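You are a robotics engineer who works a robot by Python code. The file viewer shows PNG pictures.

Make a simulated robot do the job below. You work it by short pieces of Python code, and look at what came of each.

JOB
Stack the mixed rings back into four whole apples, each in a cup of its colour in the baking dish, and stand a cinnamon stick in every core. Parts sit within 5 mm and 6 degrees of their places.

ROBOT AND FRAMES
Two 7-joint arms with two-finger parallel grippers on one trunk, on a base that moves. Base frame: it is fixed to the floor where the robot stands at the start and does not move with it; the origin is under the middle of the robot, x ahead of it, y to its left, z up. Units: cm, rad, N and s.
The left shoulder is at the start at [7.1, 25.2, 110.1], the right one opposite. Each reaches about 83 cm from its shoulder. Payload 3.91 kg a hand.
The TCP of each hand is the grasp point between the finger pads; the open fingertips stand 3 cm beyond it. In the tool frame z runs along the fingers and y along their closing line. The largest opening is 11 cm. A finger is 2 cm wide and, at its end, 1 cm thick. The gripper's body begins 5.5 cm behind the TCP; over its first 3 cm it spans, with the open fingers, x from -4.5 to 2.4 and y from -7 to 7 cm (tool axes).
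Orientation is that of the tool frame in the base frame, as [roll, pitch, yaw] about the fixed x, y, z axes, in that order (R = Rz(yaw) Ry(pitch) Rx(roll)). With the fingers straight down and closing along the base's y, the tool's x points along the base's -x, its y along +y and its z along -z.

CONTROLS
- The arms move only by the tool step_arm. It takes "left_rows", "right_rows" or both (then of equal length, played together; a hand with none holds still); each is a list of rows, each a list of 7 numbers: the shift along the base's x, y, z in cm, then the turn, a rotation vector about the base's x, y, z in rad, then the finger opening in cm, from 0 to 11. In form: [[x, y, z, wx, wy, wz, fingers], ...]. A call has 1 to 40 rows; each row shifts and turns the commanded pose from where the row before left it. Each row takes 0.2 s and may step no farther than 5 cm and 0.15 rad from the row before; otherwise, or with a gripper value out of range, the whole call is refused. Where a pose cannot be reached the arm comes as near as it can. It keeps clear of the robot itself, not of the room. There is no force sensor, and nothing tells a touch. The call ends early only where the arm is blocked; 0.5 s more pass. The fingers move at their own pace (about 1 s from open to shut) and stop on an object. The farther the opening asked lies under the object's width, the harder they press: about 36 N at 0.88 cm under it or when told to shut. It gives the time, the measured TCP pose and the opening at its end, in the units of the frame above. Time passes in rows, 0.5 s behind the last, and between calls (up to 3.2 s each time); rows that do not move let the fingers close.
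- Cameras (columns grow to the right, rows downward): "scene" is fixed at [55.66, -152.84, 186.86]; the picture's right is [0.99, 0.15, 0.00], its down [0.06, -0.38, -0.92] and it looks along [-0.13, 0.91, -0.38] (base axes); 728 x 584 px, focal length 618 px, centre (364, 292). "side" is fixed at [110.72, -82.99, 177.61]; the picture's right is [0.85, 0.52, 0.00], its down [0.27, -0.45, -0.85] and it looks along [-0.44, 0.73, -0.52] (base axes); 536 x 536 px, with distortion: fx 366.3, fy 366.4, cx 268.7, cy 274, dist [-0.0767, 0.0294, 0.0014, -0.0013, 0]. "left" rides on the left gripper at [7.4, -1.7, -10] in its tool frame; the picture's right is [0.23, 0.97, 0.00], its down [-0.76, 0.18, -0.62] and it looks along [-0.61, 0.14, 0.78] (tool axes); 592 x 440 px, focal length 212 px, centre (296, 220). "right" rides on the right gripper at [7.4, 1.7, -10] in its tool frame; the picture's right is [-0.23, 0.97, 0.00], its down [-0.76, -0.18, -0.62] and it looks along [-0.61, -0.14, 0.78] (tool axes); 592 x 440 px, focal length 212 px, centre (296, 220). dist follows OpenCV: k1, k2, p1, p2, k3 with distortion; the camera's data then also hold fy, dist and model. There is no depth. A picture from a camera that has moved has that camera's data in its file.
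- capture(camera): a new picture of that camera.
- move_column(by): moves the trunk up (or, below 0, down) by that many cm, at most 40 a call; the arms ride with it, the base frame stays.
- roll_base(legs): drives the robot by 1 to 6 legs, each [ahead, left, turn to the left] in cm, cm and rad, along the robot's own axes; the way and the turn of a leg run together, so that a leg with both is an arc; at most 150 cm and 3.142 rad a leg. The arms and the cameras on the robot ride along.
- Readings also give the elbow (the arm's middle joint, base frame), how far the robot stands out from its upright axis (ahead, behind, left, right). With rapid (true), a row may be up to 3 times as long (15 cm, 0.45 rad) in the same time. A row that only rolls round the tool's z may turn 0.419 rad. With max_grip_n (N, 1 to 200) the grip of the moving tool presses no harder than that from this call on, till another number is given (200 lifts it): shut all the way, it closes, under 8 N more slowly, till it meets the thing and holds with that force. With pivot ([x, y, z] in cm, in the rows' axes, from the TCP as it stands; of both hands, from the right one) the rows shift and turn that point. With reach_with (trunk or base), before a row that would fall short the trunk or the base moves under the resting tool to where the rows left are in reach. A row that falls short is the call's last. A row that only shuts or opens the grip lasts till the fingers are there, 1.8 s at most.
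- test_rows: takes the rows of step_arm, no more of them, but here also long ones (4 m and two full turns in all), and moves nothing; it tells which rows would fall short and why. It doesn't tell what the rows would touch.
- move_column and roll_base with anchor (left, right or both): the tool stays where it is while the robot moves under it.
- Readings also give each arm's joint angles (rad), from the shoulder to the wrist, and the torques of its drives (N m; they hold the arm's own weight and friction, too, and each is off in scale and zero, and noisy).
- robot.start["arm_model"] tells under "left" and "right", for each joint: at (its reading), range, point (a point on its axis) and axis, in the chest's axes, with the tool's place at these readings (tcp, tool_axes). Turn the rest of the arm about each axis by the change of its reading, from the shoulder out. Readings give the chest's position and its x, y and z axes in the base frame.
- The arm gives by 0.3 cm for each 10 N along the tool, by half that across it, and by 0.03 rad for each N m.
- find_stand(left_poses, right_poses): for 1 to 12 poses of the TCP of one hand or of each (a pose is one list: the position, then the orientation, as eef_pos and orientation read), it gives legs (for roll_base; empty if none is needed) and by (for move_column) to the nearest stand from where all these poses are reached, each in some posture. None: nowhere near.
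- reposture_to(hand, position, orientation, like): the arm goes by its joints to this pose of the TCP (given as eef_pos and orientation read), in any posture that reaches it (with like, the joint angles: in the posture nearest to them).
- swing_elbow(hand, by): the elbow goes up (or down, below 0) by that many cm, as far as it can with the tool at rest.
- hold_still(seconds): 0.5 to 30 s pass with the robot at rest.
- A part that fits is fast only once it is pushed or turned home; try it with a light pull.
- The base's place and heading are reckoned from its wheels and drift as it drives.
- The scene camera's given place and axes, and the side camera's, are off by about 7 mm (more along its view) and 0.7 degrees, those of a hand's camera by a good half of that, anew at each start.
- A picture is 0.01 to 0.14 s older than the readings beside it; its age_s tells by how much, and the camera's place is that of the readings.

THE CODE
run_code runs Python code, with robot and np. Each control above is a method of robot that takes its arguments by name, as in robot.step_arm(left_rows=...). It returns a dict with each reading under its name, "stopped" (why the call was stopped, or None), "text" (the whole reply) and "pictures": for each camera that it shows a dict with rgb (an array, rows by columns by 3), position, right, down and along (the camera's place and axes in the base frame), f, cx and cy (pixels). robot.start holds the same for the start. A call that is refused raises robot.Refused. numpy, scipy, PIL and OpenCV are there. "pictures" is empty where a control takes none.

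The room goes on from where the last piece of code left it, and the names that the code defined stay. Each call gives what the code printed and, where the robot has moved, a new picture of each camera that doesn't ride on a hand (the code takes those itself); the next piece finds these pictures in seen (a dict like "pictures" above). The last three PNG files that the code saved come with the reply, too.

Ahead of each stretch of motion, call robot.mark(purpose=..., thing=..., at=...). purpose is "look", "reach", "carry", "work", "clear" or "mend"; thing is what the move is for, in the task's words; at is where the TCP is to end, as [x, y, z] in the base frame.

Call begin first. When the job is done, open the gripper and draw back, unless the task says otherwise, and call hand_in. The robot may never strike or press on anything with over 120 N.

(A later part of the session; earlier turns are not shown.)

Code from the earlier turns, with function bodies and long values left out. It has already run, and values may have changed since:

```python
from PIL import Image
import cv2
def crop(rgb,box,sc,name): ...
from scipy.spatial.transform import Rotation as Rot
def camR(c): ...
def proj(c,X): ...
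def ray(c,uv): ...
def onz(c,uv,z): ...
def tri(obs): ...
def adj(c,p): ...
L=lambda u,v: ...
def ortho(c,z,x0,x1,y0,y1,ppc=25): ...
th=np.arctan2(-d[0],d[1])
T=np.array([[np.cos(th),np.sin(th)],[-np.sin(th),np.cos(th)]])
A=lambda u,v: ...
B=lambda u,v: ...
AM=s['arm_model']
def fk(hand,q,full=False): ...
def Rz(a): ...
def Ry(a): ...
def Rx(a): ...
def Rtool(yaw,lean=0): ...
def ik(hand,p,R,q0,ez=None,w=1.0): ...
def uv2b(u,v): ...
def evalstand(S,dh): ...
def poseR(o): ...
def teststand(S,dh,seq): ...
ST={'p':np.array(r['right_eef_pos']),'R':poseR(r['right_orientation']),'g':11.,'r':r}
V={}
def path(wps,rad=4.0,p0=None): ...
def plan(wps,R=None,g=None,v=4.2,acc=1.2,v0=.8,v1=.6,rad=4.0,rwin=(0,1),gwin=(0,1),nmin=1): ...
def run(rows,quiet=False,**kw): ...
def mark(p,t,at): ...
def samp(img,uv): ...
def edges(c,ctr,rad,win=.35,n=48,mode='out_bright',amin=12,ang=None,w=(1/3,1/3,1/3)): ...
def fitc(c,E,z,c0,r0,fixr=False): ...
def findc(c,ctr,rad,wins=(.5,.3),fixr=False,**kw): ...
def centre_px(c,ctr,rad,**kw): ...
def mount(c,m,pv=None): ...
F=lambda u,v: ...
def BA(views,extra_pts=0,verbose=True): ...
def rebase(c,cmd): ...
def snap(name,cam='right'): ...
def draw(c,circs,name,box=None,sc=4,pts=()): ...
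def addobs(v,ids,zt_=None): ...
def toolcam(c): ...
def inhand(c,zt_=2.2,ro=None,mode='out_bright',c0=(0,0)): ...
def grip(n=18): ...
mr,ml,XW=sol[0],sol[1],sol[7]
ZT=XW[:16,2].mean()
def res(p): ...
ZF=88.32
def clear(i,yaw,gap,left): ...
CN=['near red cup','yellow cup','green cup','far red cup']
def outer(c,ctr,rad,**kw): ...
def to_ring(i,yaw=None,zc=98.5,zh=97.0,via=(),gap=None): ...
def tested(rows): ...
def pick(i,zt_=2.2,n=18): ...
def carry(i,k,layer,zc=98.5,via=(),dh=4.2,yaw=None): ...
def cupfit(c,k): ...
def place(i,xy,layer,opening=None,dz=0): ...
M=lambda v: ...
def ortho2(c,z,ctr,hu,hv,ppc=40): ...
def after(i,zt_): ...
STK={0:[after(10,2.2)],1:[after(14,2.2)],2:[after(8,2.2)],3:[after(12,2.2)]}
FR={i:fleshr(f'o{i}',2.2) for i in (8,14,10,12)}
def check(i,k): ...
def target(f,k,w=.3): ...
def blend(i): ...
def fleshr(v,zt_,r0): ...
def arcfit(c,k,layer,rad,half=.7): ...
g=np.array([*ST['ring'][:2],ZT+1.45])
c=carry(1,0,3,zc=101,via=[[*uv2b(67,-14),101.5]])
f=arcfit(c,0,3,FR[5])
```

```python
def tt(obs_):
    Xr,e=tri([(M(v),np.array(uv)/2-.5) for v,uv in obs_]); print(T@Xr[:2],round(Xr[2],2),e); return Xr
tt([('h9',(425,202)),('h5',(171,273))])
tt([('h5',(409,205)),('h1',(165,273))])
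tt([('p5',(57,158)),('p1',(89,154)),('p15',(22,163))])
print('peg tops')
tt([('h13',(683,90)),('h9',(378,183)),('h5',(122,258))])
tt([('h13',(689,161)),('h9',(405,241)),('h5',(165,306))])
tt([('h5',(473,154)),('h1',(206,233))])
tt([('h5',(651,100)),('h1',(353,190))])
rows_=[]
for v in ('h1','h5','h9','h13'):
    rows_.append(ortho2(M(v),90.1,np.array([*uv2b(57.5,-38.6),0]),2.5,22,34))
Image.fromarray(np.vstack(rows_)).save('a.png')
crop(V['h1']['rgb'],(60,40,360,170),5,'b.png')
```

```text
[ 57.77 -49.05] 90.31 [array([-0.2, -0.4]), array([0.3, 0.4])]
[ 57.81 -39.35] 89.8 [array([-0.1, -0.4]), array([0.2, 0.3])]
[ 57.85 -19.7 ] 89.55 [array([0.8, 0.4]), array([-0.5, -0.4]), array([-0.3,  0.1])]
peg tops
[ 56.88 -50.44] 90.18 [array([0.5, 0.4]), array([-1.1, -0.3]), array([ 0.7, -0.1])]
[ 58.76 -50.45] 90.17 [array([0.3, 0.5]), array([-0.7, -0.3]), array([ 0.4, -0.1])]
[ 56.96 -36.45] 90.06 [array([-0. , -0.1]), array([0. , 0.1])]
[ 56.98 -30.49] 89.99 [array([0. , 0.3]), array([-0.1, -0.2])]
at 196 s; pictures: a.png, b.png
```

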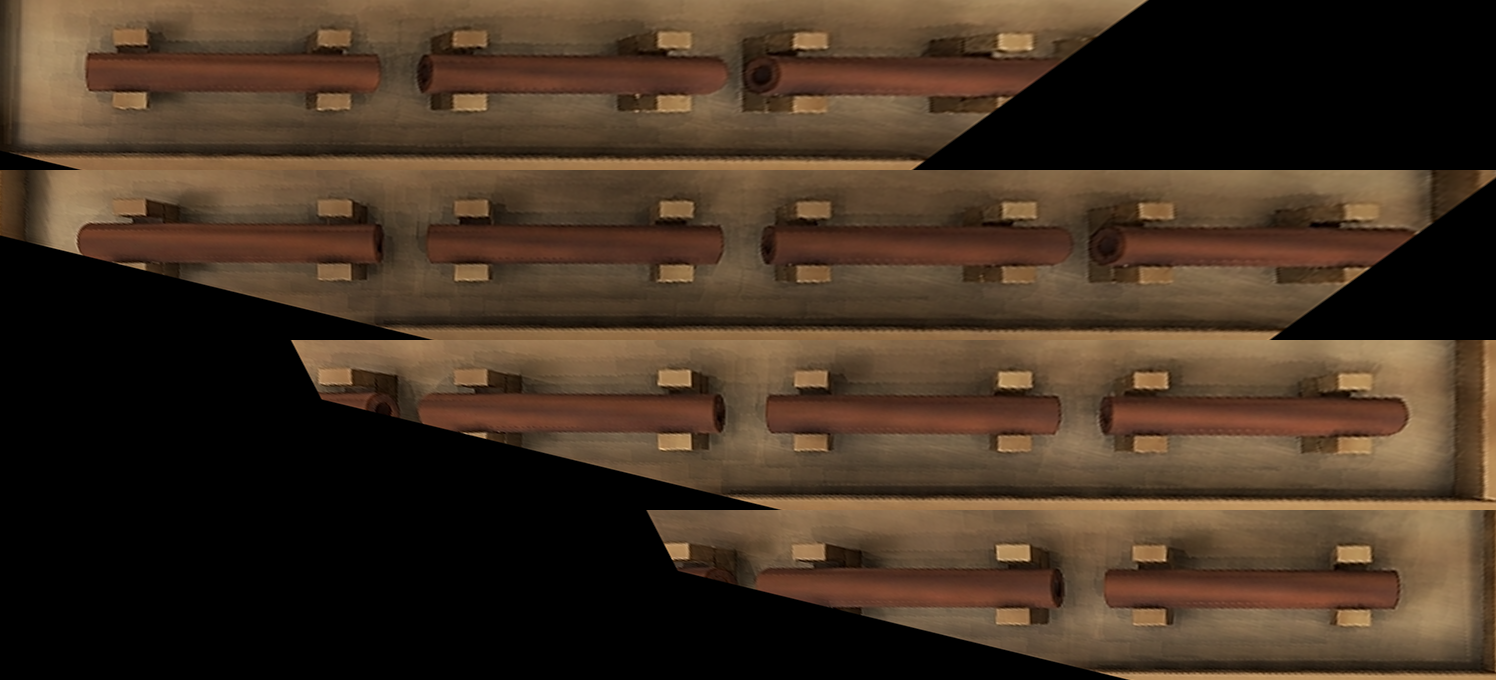

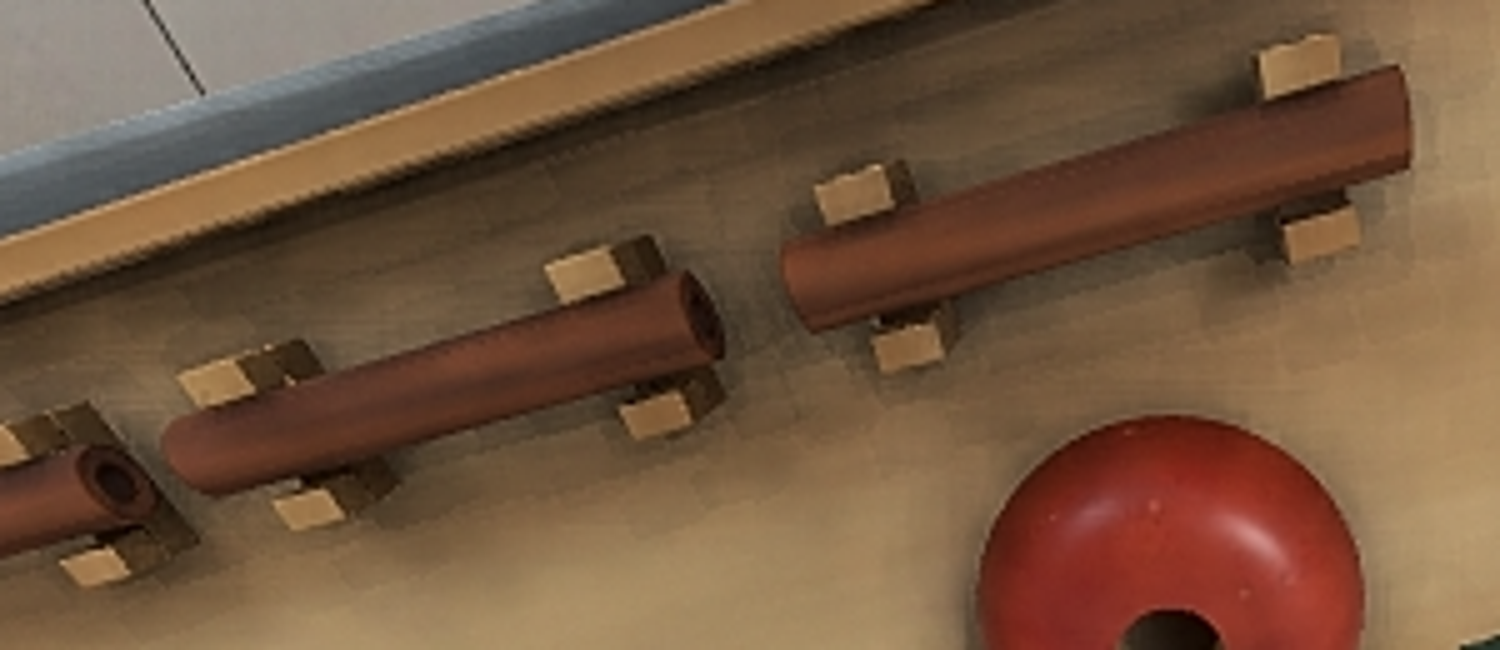

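```python
SU=[57.85,57.81,57.80,57.73]; SV=[-23.44,-33.48,-43.44,-53.41]; ZS=90.08; LS=8.55
eu=np.r_[T[0],0]; ev=np.r_[T[1],0]; ez=np.array([0,0,1.])
RP=Rtool(th-np.pi/2,-np.pi/4); print(RP.T@ev,RP.T@ez,RP[:,2]@np.c_[eu,ev,ez])
S_T=-.87
def stick_c(j): return eu*SU[j]+ev*SV[j]+ez*ZS
def grasp_p(j): return stick_c(j)+ev*S_T-3*RP[:,2]
TIPT=RP.T@(stick_c(0)+ev*LS/2-grasp_p(0)); print('bottom end in tool',TIPT)
ZA=95.07
def RI(phi): return Rtool(th+np.radians(phi),np.pi/4)
def ins_p(k,phi,h): return np.array([*STK[k][-1][:2],ZA+h])-RI(phi)@TIPT
print(RI(30)@RP.T@ev, ins_p(3,30,1), ins_p(3,30,-4.2))
def coarse(rows,n):
    out=[]; idx=np.unique(np.round(np.linspace(0,len(rows),n+1)).astype(int))
    for a,b in zip(idx[:-1],idx[1:]):
        w=np.array(rows[a:b]); Rr=Rot.identity()
        for x in w: Rr=Rot.from_rotvec(x[3:6])*Rr
        out.append([*map(float,w[:,:3].sum(0)),*map(float,Rr.as_rotvec()),float(w[-1,6])])
    return out
def advance(rows):
    for w in rows:
        ST['p']=ST['p']+w[:3]; ST['R']=Rot.from_rotvec(w[3:6]).as_matrix()@ST['R']; ST['g']=w[6]
def U(u,v,z): return eu*u+ev*v+ez*z
def simq(rows,q,p,R,label):
    r=ST['r']; Rc_=np.array(r['chest axes']).T; pc_=np.array(r['chest position']); lim=np.array(AM['right']['range']); qs=[];es=[];els=[]
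    for w in rows:
        p=p+w[:3]; R=Rot.from_rotvec(w[3:6]).as_matrix()@R
        q,e=ik('right',Rc_.T@(p-pc_),Rc_.T@R,q,ez=111); qs.append(q); es.append(e); els.append((Rc_@fk('right',q,True)[2][3]+pc_)[2])
    qs=np.array(qs); print(label,len(rows),'err',round(max(es),2),'end',q,'margin',np.minimum(qs-lim[:,0],lim[:,1]-qs).min(0),'elb',round(min(els),1)); return q
def first_reach(j):
    p=ST['p']; g=grasp_p(j)
    return plan([[p[0],p[1],102.5],U(69,-22,102.5),g+[0,0,7.5],g+[0,0,4]],RP,2.2,rad=[4,12,5],rwin=(.1,.88),gwin=(.14,.15),v0=1.)
def carry_rows(j,k,phi):
    g=ST['p']; h=ins_p(k,phi,1.)
    via=U(68,-20,104.5) if j>0 else U(66,-20,103)
    return plan([g+[0,0,7],via,h+[0,0,2.5],h],RI(phi),rad=[4,12,5],rwin=(.07 if j>0 else .1,.9),v0=.6)
sv=dict(ST)
for j,k,phi in ((3,3,30),(3,3,50),(2,2,45),(1,1,55),(0,0,80)):
    ST.update(sv); q=np.array(sv['r']['right_joint angles']); allr=[]
    for lab,fn,n in (('reach',lambda:first_reach(j),8),('down',lambda:plan([grasp_p(j)]),1),('carry',lambda:carry_rows(j,k,phi),12),('ins',lambda:plan([ins_p(k,phi,-4.2)]),1)):
        rw=fn(); q=simq(rw,q,ST['p'],ST['R'],f'  {j}{k} {phi} {lab}'); advance(rw); allr+=coarse(rw,n)
    print(j,k,phi,robot.test_rows(right_rows=allr)['text'][:300])
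ST.update(sv)
```

```text
[0.71 0.   0.71] [ 0.71  0.   -0.71] [-0.    0.71 -0.71]
bottom end in tool [ 3.64 -0.    6.64]
[ 0.  0. -1.] [ 68.07  48.03 103.34] [68.07 48.03 98.14]
  33 30 reach 19 err 0.0 end [ 2.02  2.17 -1.59  1.29  2.32 -1.9   1.14] margin [0.86 0.37 0.98 0.33 0.52 0.05 1.33] elb 111.2
  33 30 down 3 err 0.0 end [ 2.    2.15 -1.71  1.27  2.35 -1.8   1.04] margin [0.95 0.4  0.85 1.23 0.51 0.14 1.89] elb 111.2
  33 30 carry 25 err 0.0 end [ 2.11  0.28 -1.4   1.69  0.87 -1.47  1.21] margin [0.77 0.33 0.9  0.1  0.52 0.08 1.32] elb 111.2
  33 30 ins 4 err 0.0 end [ 2.12  0.3  -1.57  1.71  0.85 -1.34  1.33] margin [0.85 0.69 1.   0.8  1.99 0.56 1.68] elb 111.2
3 3 30 every row is in reach
  33 50 reach 19 err 0.0 end [ 2.02  2.17 -1.59  1.29  2.32 -1.9   1.14] margin [0.86 0.37 0.98 0.33 0.52 0.05 1.33] elb 111.2
  33 50 down 3 err 0.0 end [ 2.    2.15 -1.71  1.27  2.35 -1.8   1.04] margin [0.95 0.4  0.85 1.23 0.51 0.14 1.89] elb 111.2
  33 50 carry 26 err 0.0 end [ 2.11  0.41 -1.4   1.72  1.04 -1.2   0.85] margin [0.82 0.33 0.89 0.13 0.52 0.08 1.66] elb 111.2
  33 50 ins 4 err 0.0 end [ 2.12  0.43 -1.57  1.74  0.99 -1.05  0.95] margin [0.84 0.82 0.99 0.78 1.83 0.84 2.05] elb 111.2
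3 3 50 every row is in reach
  22 45 reach 19 err 0.0 end [ 2.04  2.31 -1.58  1.75  2.37 -1.68  1.39] margin [0.86 0.26 0.99 0.33 0.47 0.14 1.29] elb 111.1
  22 45 down 3 err 0.0 end [ 2.02  2.29 -1.7   1.74  2.35 -1.59  1.3 ] margin [0.94 0.26 0.87 0.77 0.5  0.36 1.64] elb 111.2
  22 45 carry 26 err 0.0 end [ 2.11  0.63 -1.38  2.09  1.01 -1.33  1.06] margin [0.8  0.26 0.9  0.09 0.49 0.31 1.59] elb 111.2
  22 45 ins 4 err 0.0 end [ 2.13  0.64 -1.57  2.11  0.9  -1.2   1.16] margin [0.84 1.03 1.   0.41 1.87 0.7  1.84] elb 111.2
2 2 45 every row is in reach
  11 55 reach 20 err 0.0 end [ 2.04  2.35 -1.58  2.11  2.37 -1.46  1.61] margin [0.86 0.21 0.99 0.34 0.45 0.17 1.22] elb 111.1
  11 55 down 3 err 0.0 end [ 2.02  2.33 -1.7   2.1   2.32 -1.37  1.52] margin [0.93 0.22 0.87 0.41 0.51 0.57 1.42] elb 111.2
  11 55 carry 29 err 0.0 end [ 2.11  0.97 -1.34  2.36  1.18 -1.19  0.86] margin [0.81 0.22 0.88 0.07 0.5  0.52 1.41] elb 111.2
  11 55 ins 4 err 0.0 end [ 2.14  0.99 -1.58  2.38  1.01 -1.05  0.95] margin [0.83 1.38 0.99 0.13 1.71 0.85 2.06] elb 111.2
1 1 55 every row is in reach
  00 80 reach 20 err 0.0 end [ 2.04  2.29 -1.57  2.4   2.31 -1.22  1.87] margin [0.84 0.28 1.   0.12 0.49 0.18 1.02] elb 111.1
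  00 80 down 3 err 0.0 end [ 2.01  2.27 -1.71  2.38  2.24 -1.12  1.79] margin [0.94 0.28 0.85 0.12 0.58 0.82 1.16] elb 111.2
  00 80 carry 36 err 0.0 end [ 2.14  1.38 -1.37  2.4   1.78 -0.95 -0.02] margin [0.83 0.28 0.86 0.11 0.53 0.75 1.15] elb 111.1
  00 80 ins 4 err 0.0 end [ 2.25  1.4  -1.69  2.42  1.65 -0.79 -0.04] margin [0.72 1.17 0.88 0.09 1.11 1.09 2.97] elb 111.2
0 0 80 every row is in reach
at 196 s; pictures: scene, side
```

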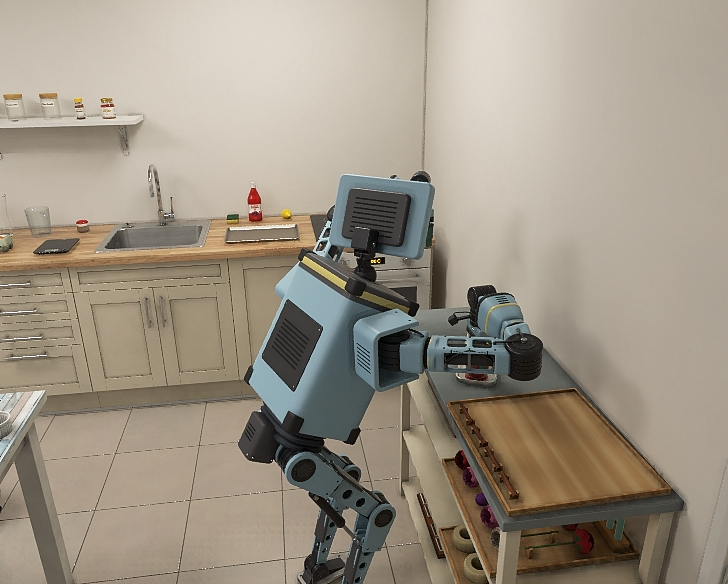

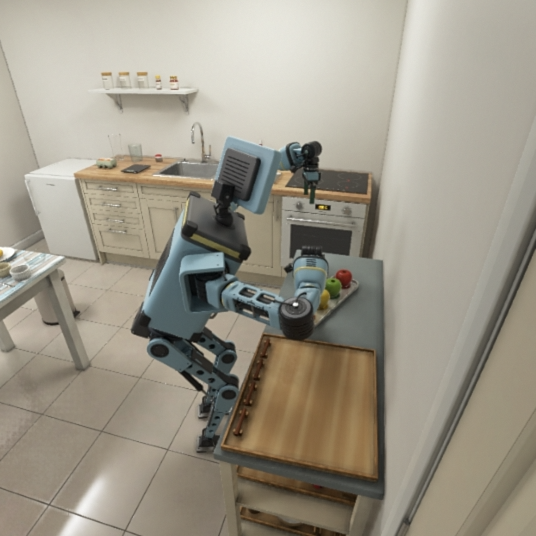

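```python
def seg(c,A_,B_,name=None,box=None,sc=5,extra=()):
    # overlay of a cylinder's outline
    A_=np.array(A_);B_=np.array(B_); d=(B_-A_)/np.linalg.norm(B_-A_); n=np.cross(d,A_-c['position']); n/=np.linalg.norm(n); m=np.cross(d,n)
    pts=[(A_+(B_-A_)*t+sg*.55*n,(0,255,255)) for t in np.linspace(0,1,14) for sg in(1,-1)]
    pts+=[(E_+.55*(np.cos(a)*n+np.sin(a)*m),(0,255,255)) for E_ in (A_,B_) for a in np.linspace(0,6.28,12,endpoint=False)]
    box=box or (0,0,592,440)
    im=draw(c,list(extra),None,box,sc)
    for p_,col in pts: cv2.circle(im,tuple(np.round((proj(c,p_)[0]+.5-box[:2])*sc-.5).astype(int).tolist()),1,col,-1)
    if name: Image.fromarray(im).save(name)
    return im
def pegpts(j):
    return [stick_c(j)+ev*a+eu*b+ez*.02 for a in(-3.5,-2.5,2.5,3.5) for b in(-1.2,-.68,.68,1.2)]
def show_stick(c,j,name):
    box=(200,50,400,260); im=seg(c,stick_c(j)-ev*LS/2,stick_c(j)+ev*LS/2,None,box,5)
    for p_ in pegpts(j): cv2.circle(im,tuple(np.round((proj(c,p_)[0]+.5-box[:2])*5-.5).astype(int).tolist()),2,(255,0,255),-1)
    Image.fromarray(im).save(name)
mark("reach","cinnamon stick",grasp_p(3))
run(tested(first_reach(3))); c=snap('hs3'); show_stick(c,3,'a.png')
```

```text
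t=200.4 n=19 p=[ 72.7  -34.79  96.3 ] err=[-0.11  0.03  0.1 ] rot(deg)=[ 0.09  0.01 -0.1 ] gap=2.17 elbow=[47.63, -38.15, 112.08] q=[1.962, 2.173, -1.587, 1.292, 2.363, -1.869, 1.108] stop=None
at 200 s; pictures: scene, side, a.png
```

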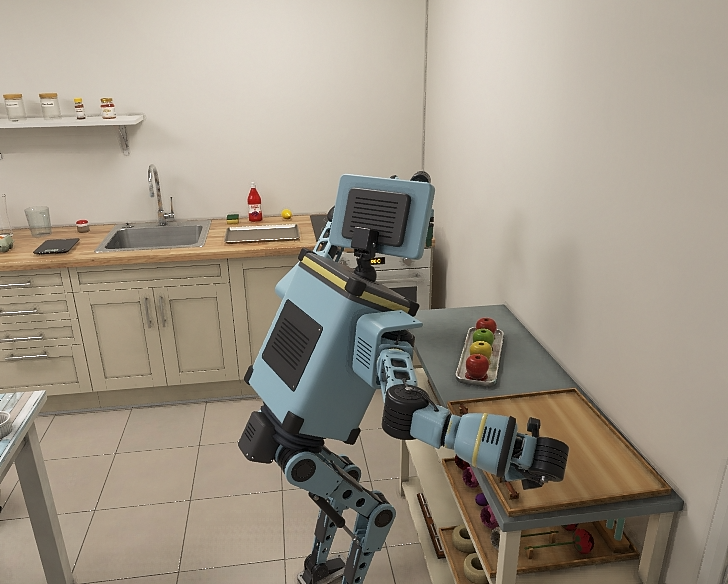

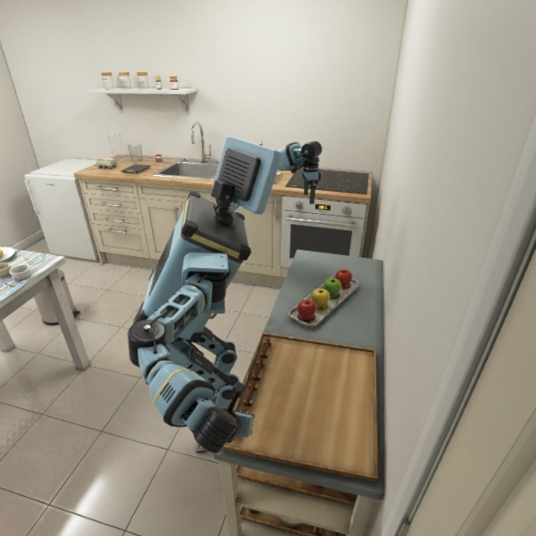

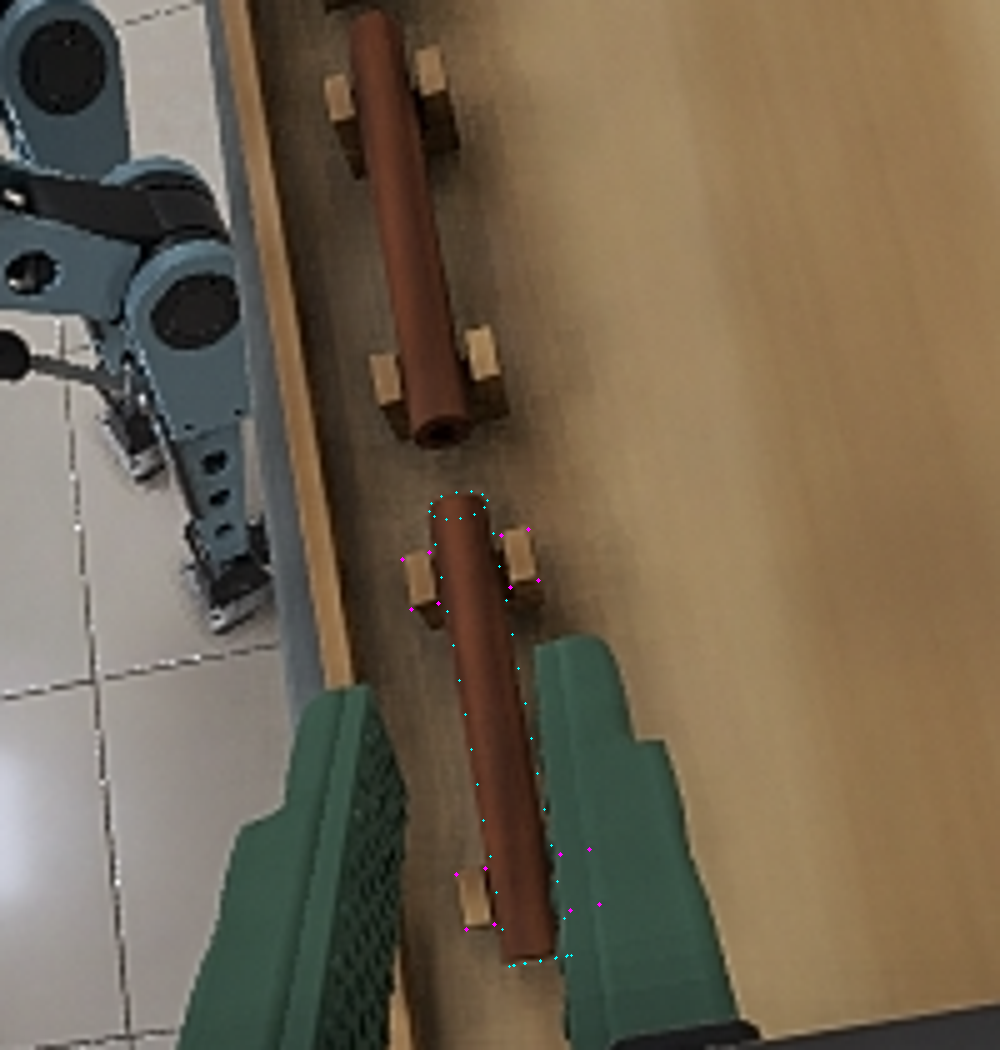

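```python
def tool_stick(c,name,box=(220,90,380,260),sc=6):
    return seg(toolcam(c),TIPT-LS*np.array([1,0,1])/2**.5,TIPT,name,box,sc)
def grab(j):
    run(tested(plan([grasp_p(j)],v=1.8,acc=.45,v1=.25))); c=snap(f'gs{j}'); a=tool_stick(c,None,sc=4)
    grip(12); c=snap(f'ks{j}'); b=tool_stick(c,None,sc=4); Image.fromarray(np.hstack([a,b])).save('a.png')
grab(3)
```

```text
t=201.7 n=5 p=[ 72.62 -34.79  92.22] err=[-0.19  0.03  0.02] rot(deg)=[ 0.09  0.01 -0.1 ] gap=2.17 elbow=[47.99, -38.31, 111.45] q=[1.997, 2.155, -1.71, 1.278, 2.354, -1.798, 1.04] stop=None
t=202.9 n=1 p=[ 72.6  -34.78  92.21] err=[-0.21  0.04  0.01] rot(deg)=[ 0.09  0.01 -0.1 ] gap=1.11 elbow=[47.99, -38.31, 111.45] q=[1.997, 2.155, -1.71, 1.278, 2.354, -1.798, 1.042] stop=None
at 203 s; pictures: scene, side, a.png
```

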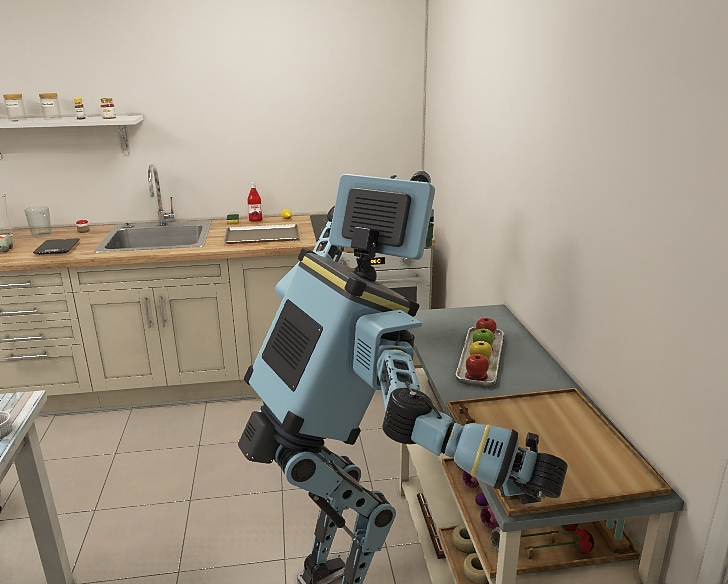

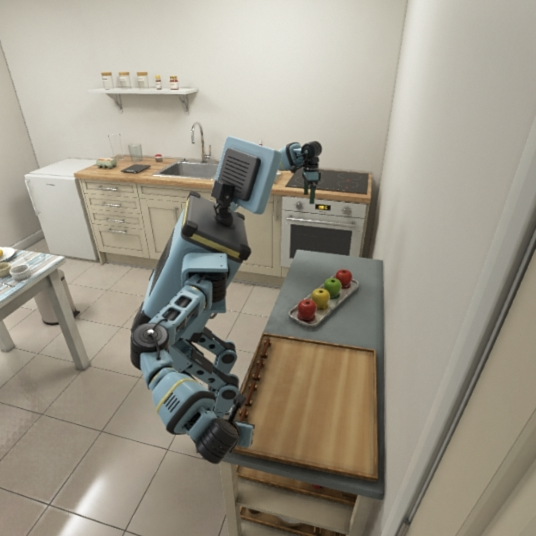

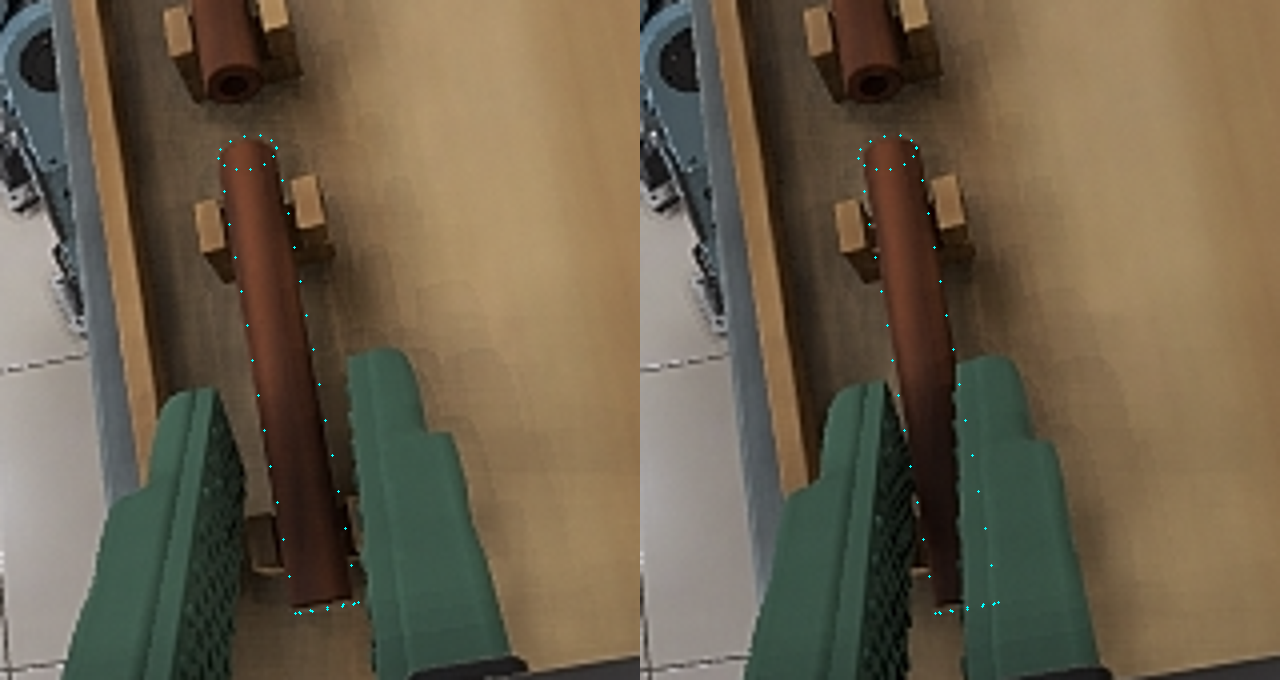

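```python
def bring(j,k,phi):
    mark("carry","cinnamon stick to the core of the apple in the "+CN[k],ins_p(k,phi,-4.1))
    run(tested(carry_rows(j,k,phi))); c=snap(f'ps{j}')
    f=findc(c,[*STK[k][-1][:2],ZA],.93,mode='any',amin=5)
    if f: print('hole',f['c'],f['c'][:2]-STK[k][-1][:2],round(f['r'],3),round(f['m'],3),f['n'])
    B_=c['tp']+c['tR']@TIPT; A_=B_+c['tR']@(-LS*np.array([1,0,1])/2**.5); print('stick end',B_,'top',A_)
    a=seg(c,A_,B_,None,(220,60,380,260),5,extra=[([*STK[k][-1][:2],ZA],.93,(255,0,255))])
    Image.fromarray(a).save('a.png'); crop(c['rgb'],(0,0,592,300),2,'b.png'); return c,f
c,f=bring(3,3,35)
cl=snap('ls3L','left'); crop(cl['rgb'],(0,0,296,220),4,'c.png')
```

```text
t=208.4 n=25 p=[ 68.09  48.04 103.46] err=[-0.12  0.13  0.12] rot(deg)=[-0.04  0.36  0.15] gap=1.11 elbow=[71.98, 9.14, 111.53] q=[2.121, 0.316, -1.407, 1.705, 0.92, -1.391, 1.14] stop=None
hole [69.45 49.61 95.07] [-0.01 -0.01] 0.925 0.01 44
stick end [69.42 49.62 96.06] top [ 69.47  49.62 104.61]
at 208 s; pictures: scene, side, a.png, b.png, c.png
```

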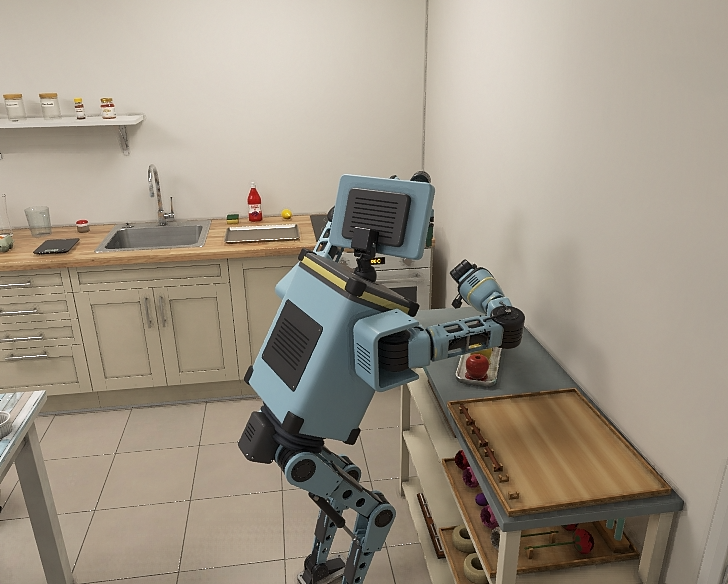

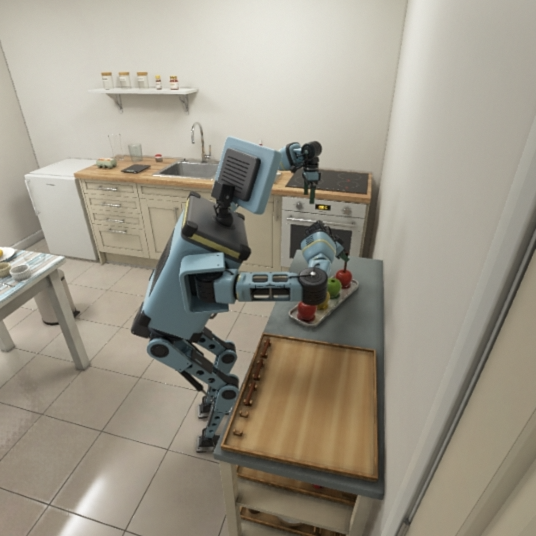

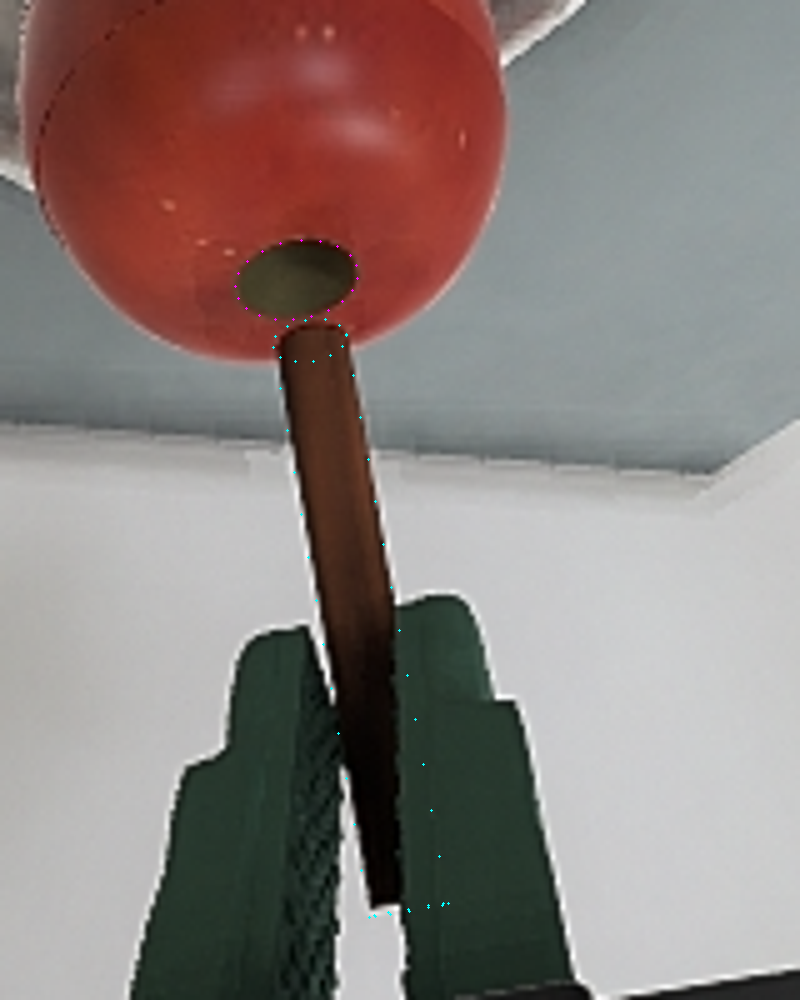

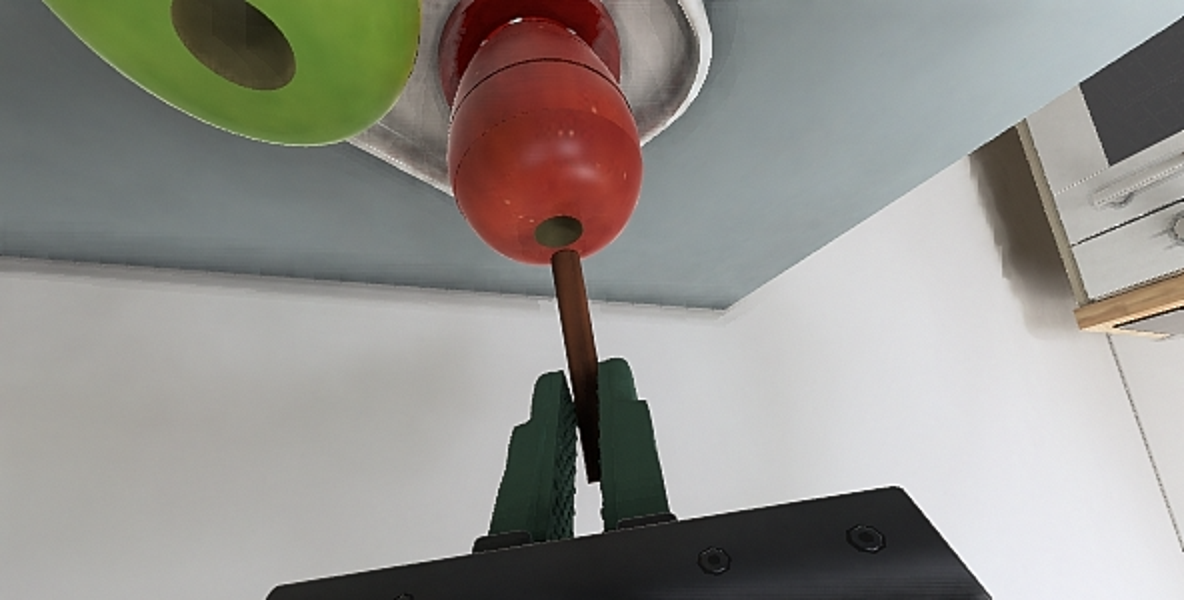

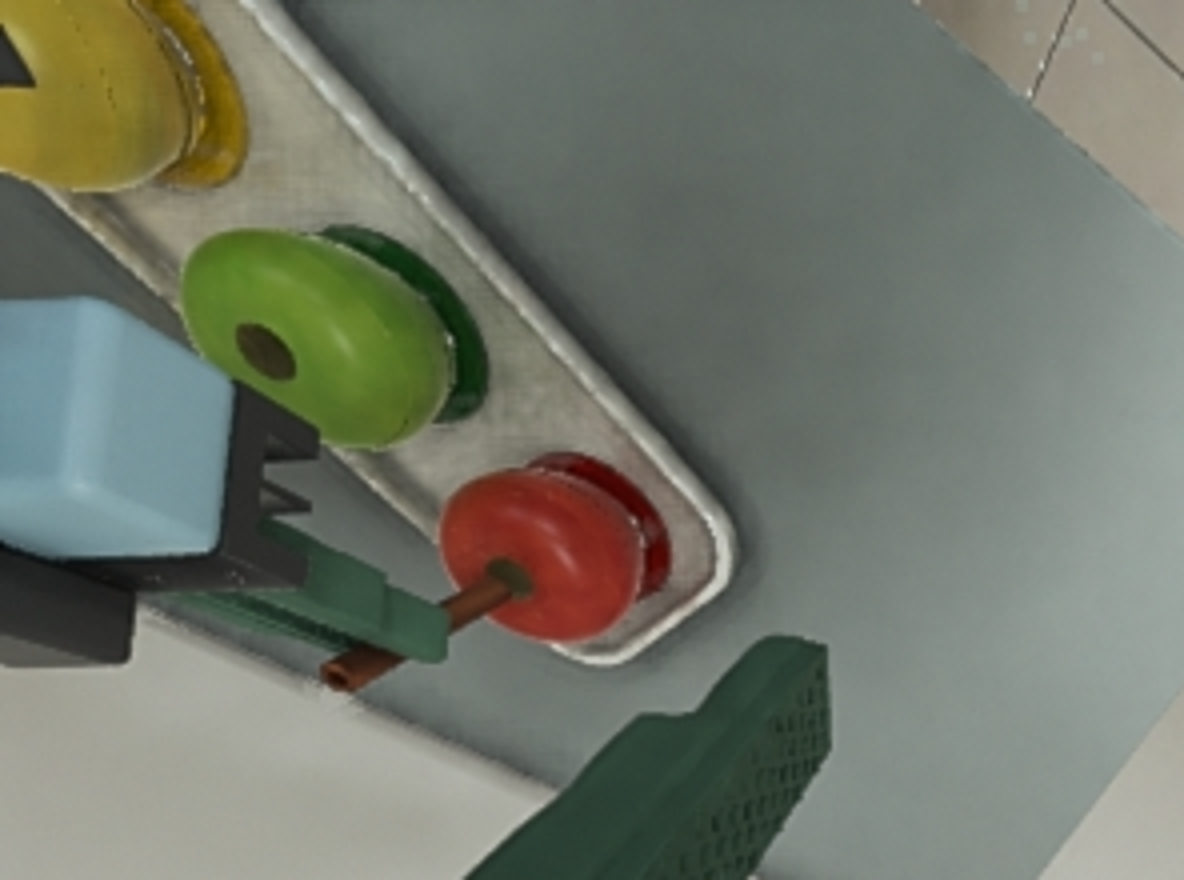

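```python
def leftcheck(name,k,c):
    cl=mount(V[name],ml); hole=np.array([*STK[k][-1][:2],ZA])
    B_=c['tp']+c['tR']@TIPT; A_=B_+c['tR']@(-LS*np.array([1,0,1])/2**.5)
    uv=proj(cl,hole+[0,0,4])[0]; box=(int(uv[0]-40),int(uv[1]-32),int(uv[0]+40),int(uv[1]+32))
    return seg(cl,A_,B_,'a.png',box,14,extra=[(hole,.93,(255,0,255))])
leftcheck('ls3L',3,c);
```

```text
at 208 s; pictures: a.png
```

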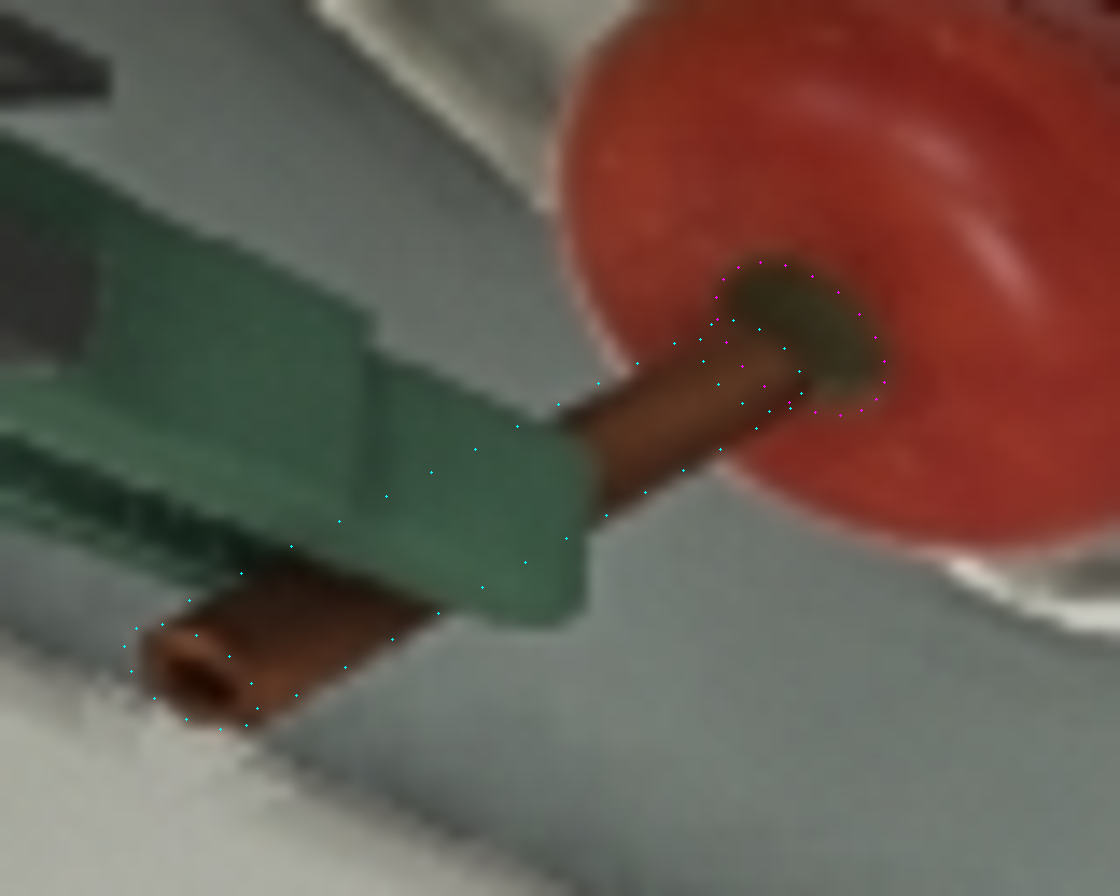

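```python
def insert(j,k,phi,dxy=(0,0),depth=4.2):
    t_=ins_p(k,phi,-depth)+[*dxy,0]
    run(tested(plan([t_+[0,0,depth+.4],t_],v=1.1,acc=.25,v0=.35,v1=.25,rad=.3))); c=snap(f'ds{j}'); a=tool_stick(c,None,(220,90,380,260),4)
    mark("clear","cinnamon stick",t_+[0,0,5])
    run([[0,0,0,0,0,0,3.0]]); c=snap(f'os{j}')
    B_=np.array([*STK[k][-1][:2],ZF+.03]); b=seg(c,B_+[0,0,6.7],B_+[0,0,LS],None,(220,90,380,260),4)
    Image.fromarray(np.hstack([a,b])).save('a.png'); crop(c['rgb'],(0,0,592,300),2,'b.png'); return c
c=insert(3,3,35,(-.03,0))
```

```text
t=210.5 n=8 p=[68.14 47.94 98.24] err=[-0.04  0.03  0.1 ] rot(deg)=[0.07 0.33 0.08] gap=1.11 elbow=[72.57, 8.96, 109.04] q=[2.063, 0.328, -1.473, 1.73, 0.84, -1.335, 1.194] stop=None
t=211.0 n=1 p=[68.15 47.94 98.23] err=[-0.03  0.03  0.09] rot(deg)=[0.07 0.33 0.08] gap=2.96 elbow=[72.46, 8.91, 108.97] q=[2.063, 0.328, -1.473, 1.73, 0.84, -1.335, 1.194] stop=None
at 211 s; pictures: scene, side, a.png, b.png
```

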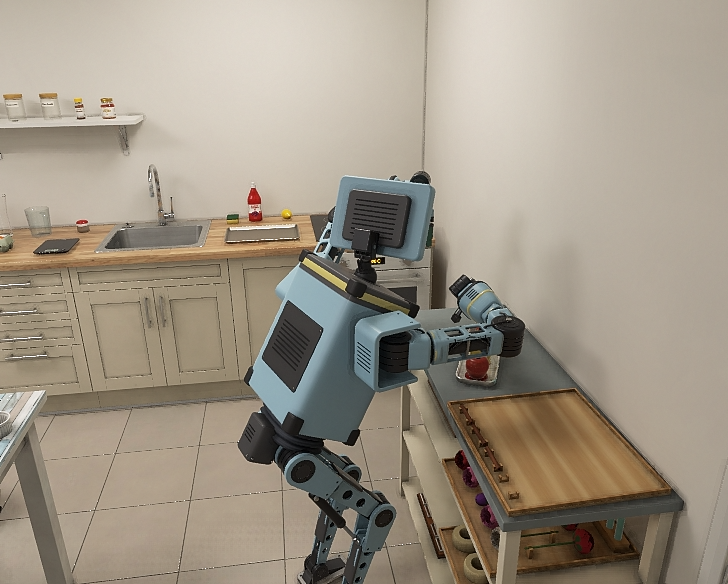

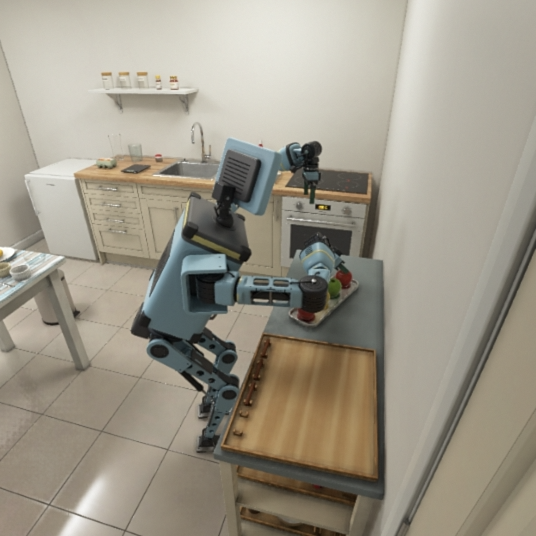

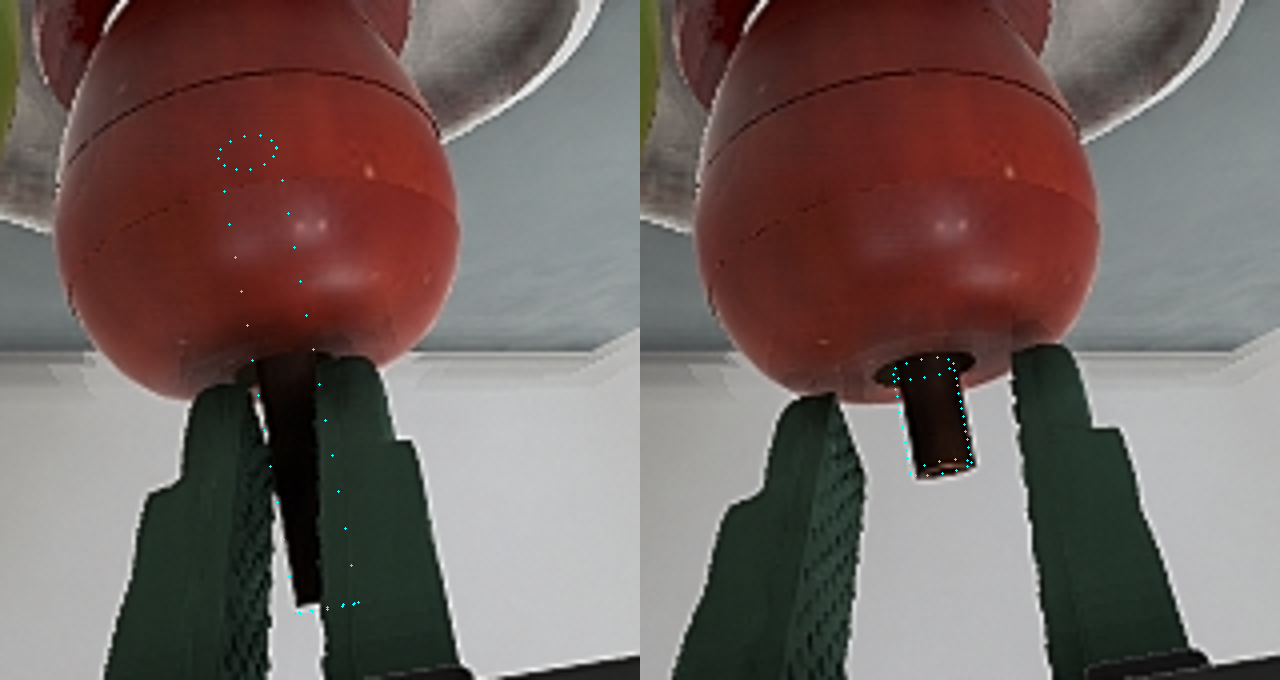

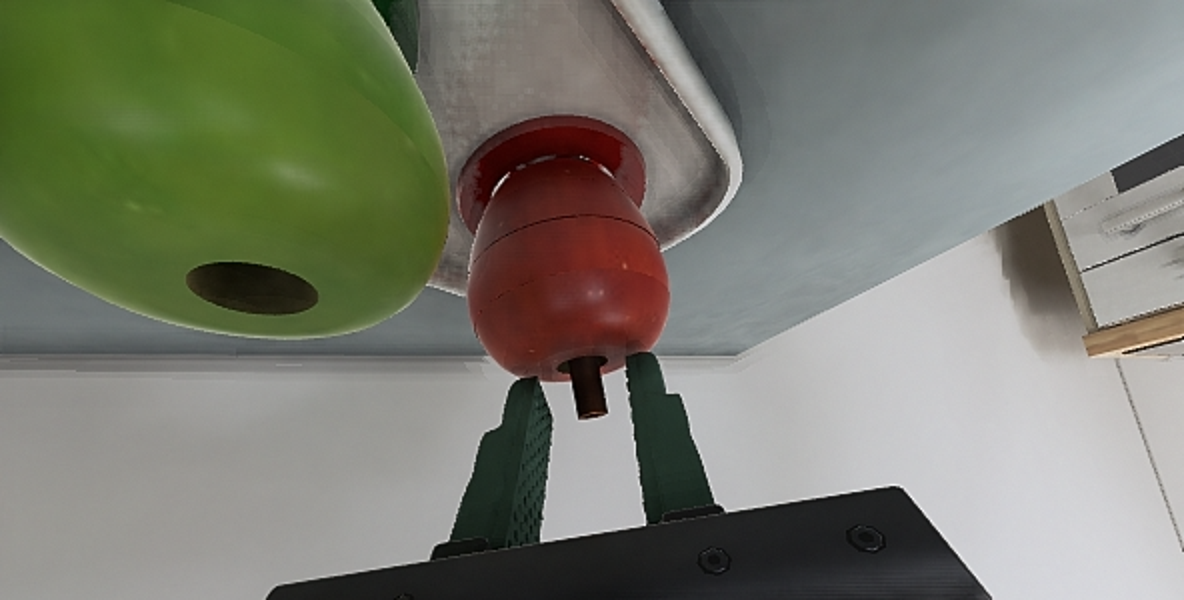

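```python
def next_reach(j):
    p=ST['p']; g=grasp_p(j); back=-ST['R'][:,2]*[1,1,0]*3
    via=U(68,-20,104) if j>0 else U(66,-20,103)
    return plan([p+back+[0,0,6],via,g+[0,0,7.5],g+[0,0,4]],RP,2.2,rad=[4,12,5],rwin=(.08,.92),gwin=(.25,.26),v0=.9)
mark("reach","cinnamon stick",grasp_p(2))
run(tested(next_reach(2))); c=snap('hs2'); show_stick(c,2,'a.png')
```

```text
t=216.6 n=24 p=[ 69.47 -25.33  96.27] err=[-0.2   0.02  0.07] rot(deg)=[ 0.23 -0.03  0.04] gap=2.17 elbow=[42.99, -38.62, 113.62] q=[1.911, 2.313, -1.56, 1.754, 2.433, -1.618, 1.318] stop=None
at 217 s; pictures: scene, side, a.png
```

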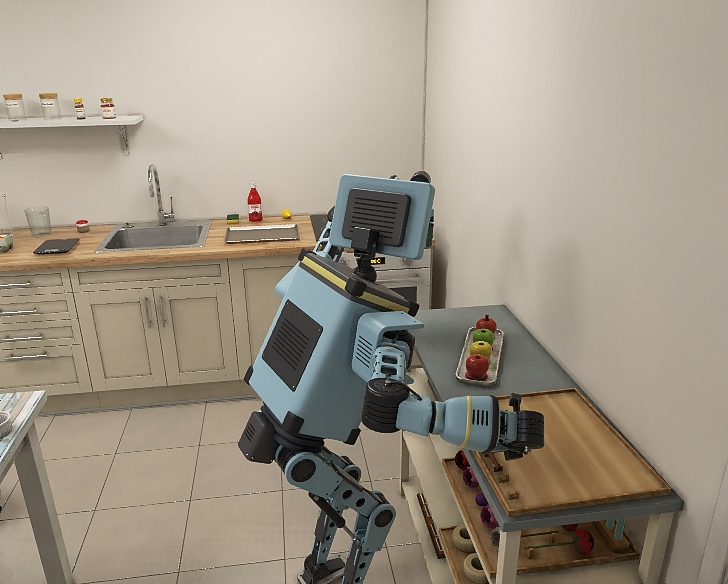

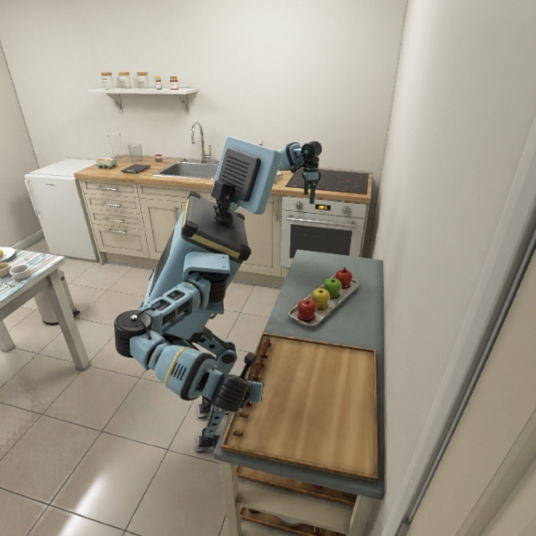

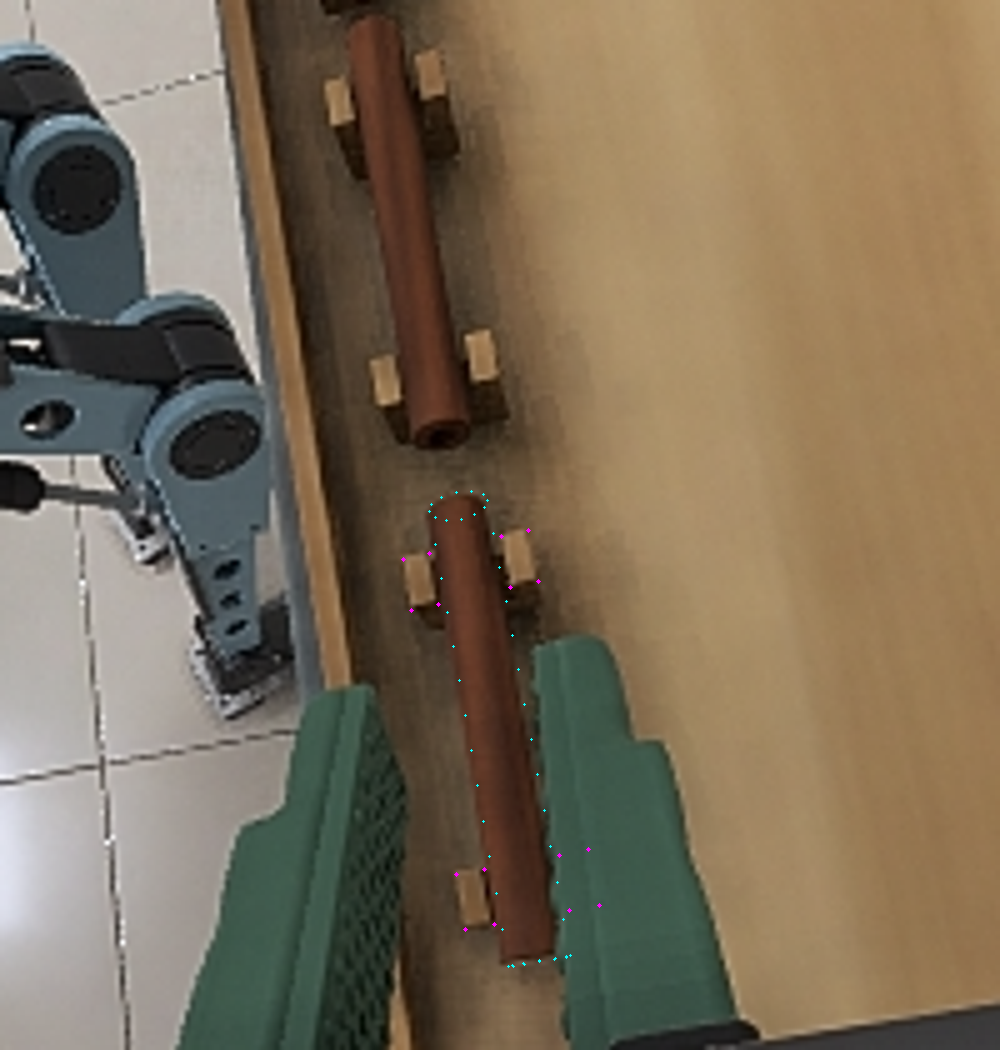

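```python
grab(2); assert 1.0<ST['r']['right_finger_gap']<1.25
c,f=bring(2,2,38)
Image.open('a.png').save('c.png')
snap('ls2L','left'); leftcheck('ls2L',2,c);
```

```text
t=217.8 n=5 p=[ 69.6  -25.39  92.29] err=[-0.07 -0.04  0.09] rot(deg)=[ 0.26 -0.11 -0.04] gap=2.17 elbow=[43.83, -38.7, 112.89] q=[1.929, 2.29, -1.677, 1.742, 2.403, -1.545, 1.248] stop=None
t=219.2 n=1 p=[ 69.59 -25.39  92.29] err=[-0.08 -0.04  0.09] rot(deg)=[-0.02 -0.2  -0.16] gap=1.1 elbow=[43.83, -38.7, 112.89] q=[1.929, 2.29, -1.677, 1.742, 2.403, -1.543, 1.25] stop=None
t=224.6 n=25 p=[ 66.72  38.47 103.23] err=[-0.11  0.09 -0.11] rot(deg)=[-0.25  0.19 -0.17] gap=1.1 elbow=[74.72, 1.54, 109.86] q=[2.061, 0.559, -1.316, 2.087, 0.941, -1.494, 1.171] stop=None
hole [68.28 40.28 95.07] [0.29 0.12] 0.942 0.008 42
stick end [67.98 40.13 96.06] top [ 68.    40.16 104.61]
at 225 s; pictures: scene, side, b.png, c.png, a.png
```

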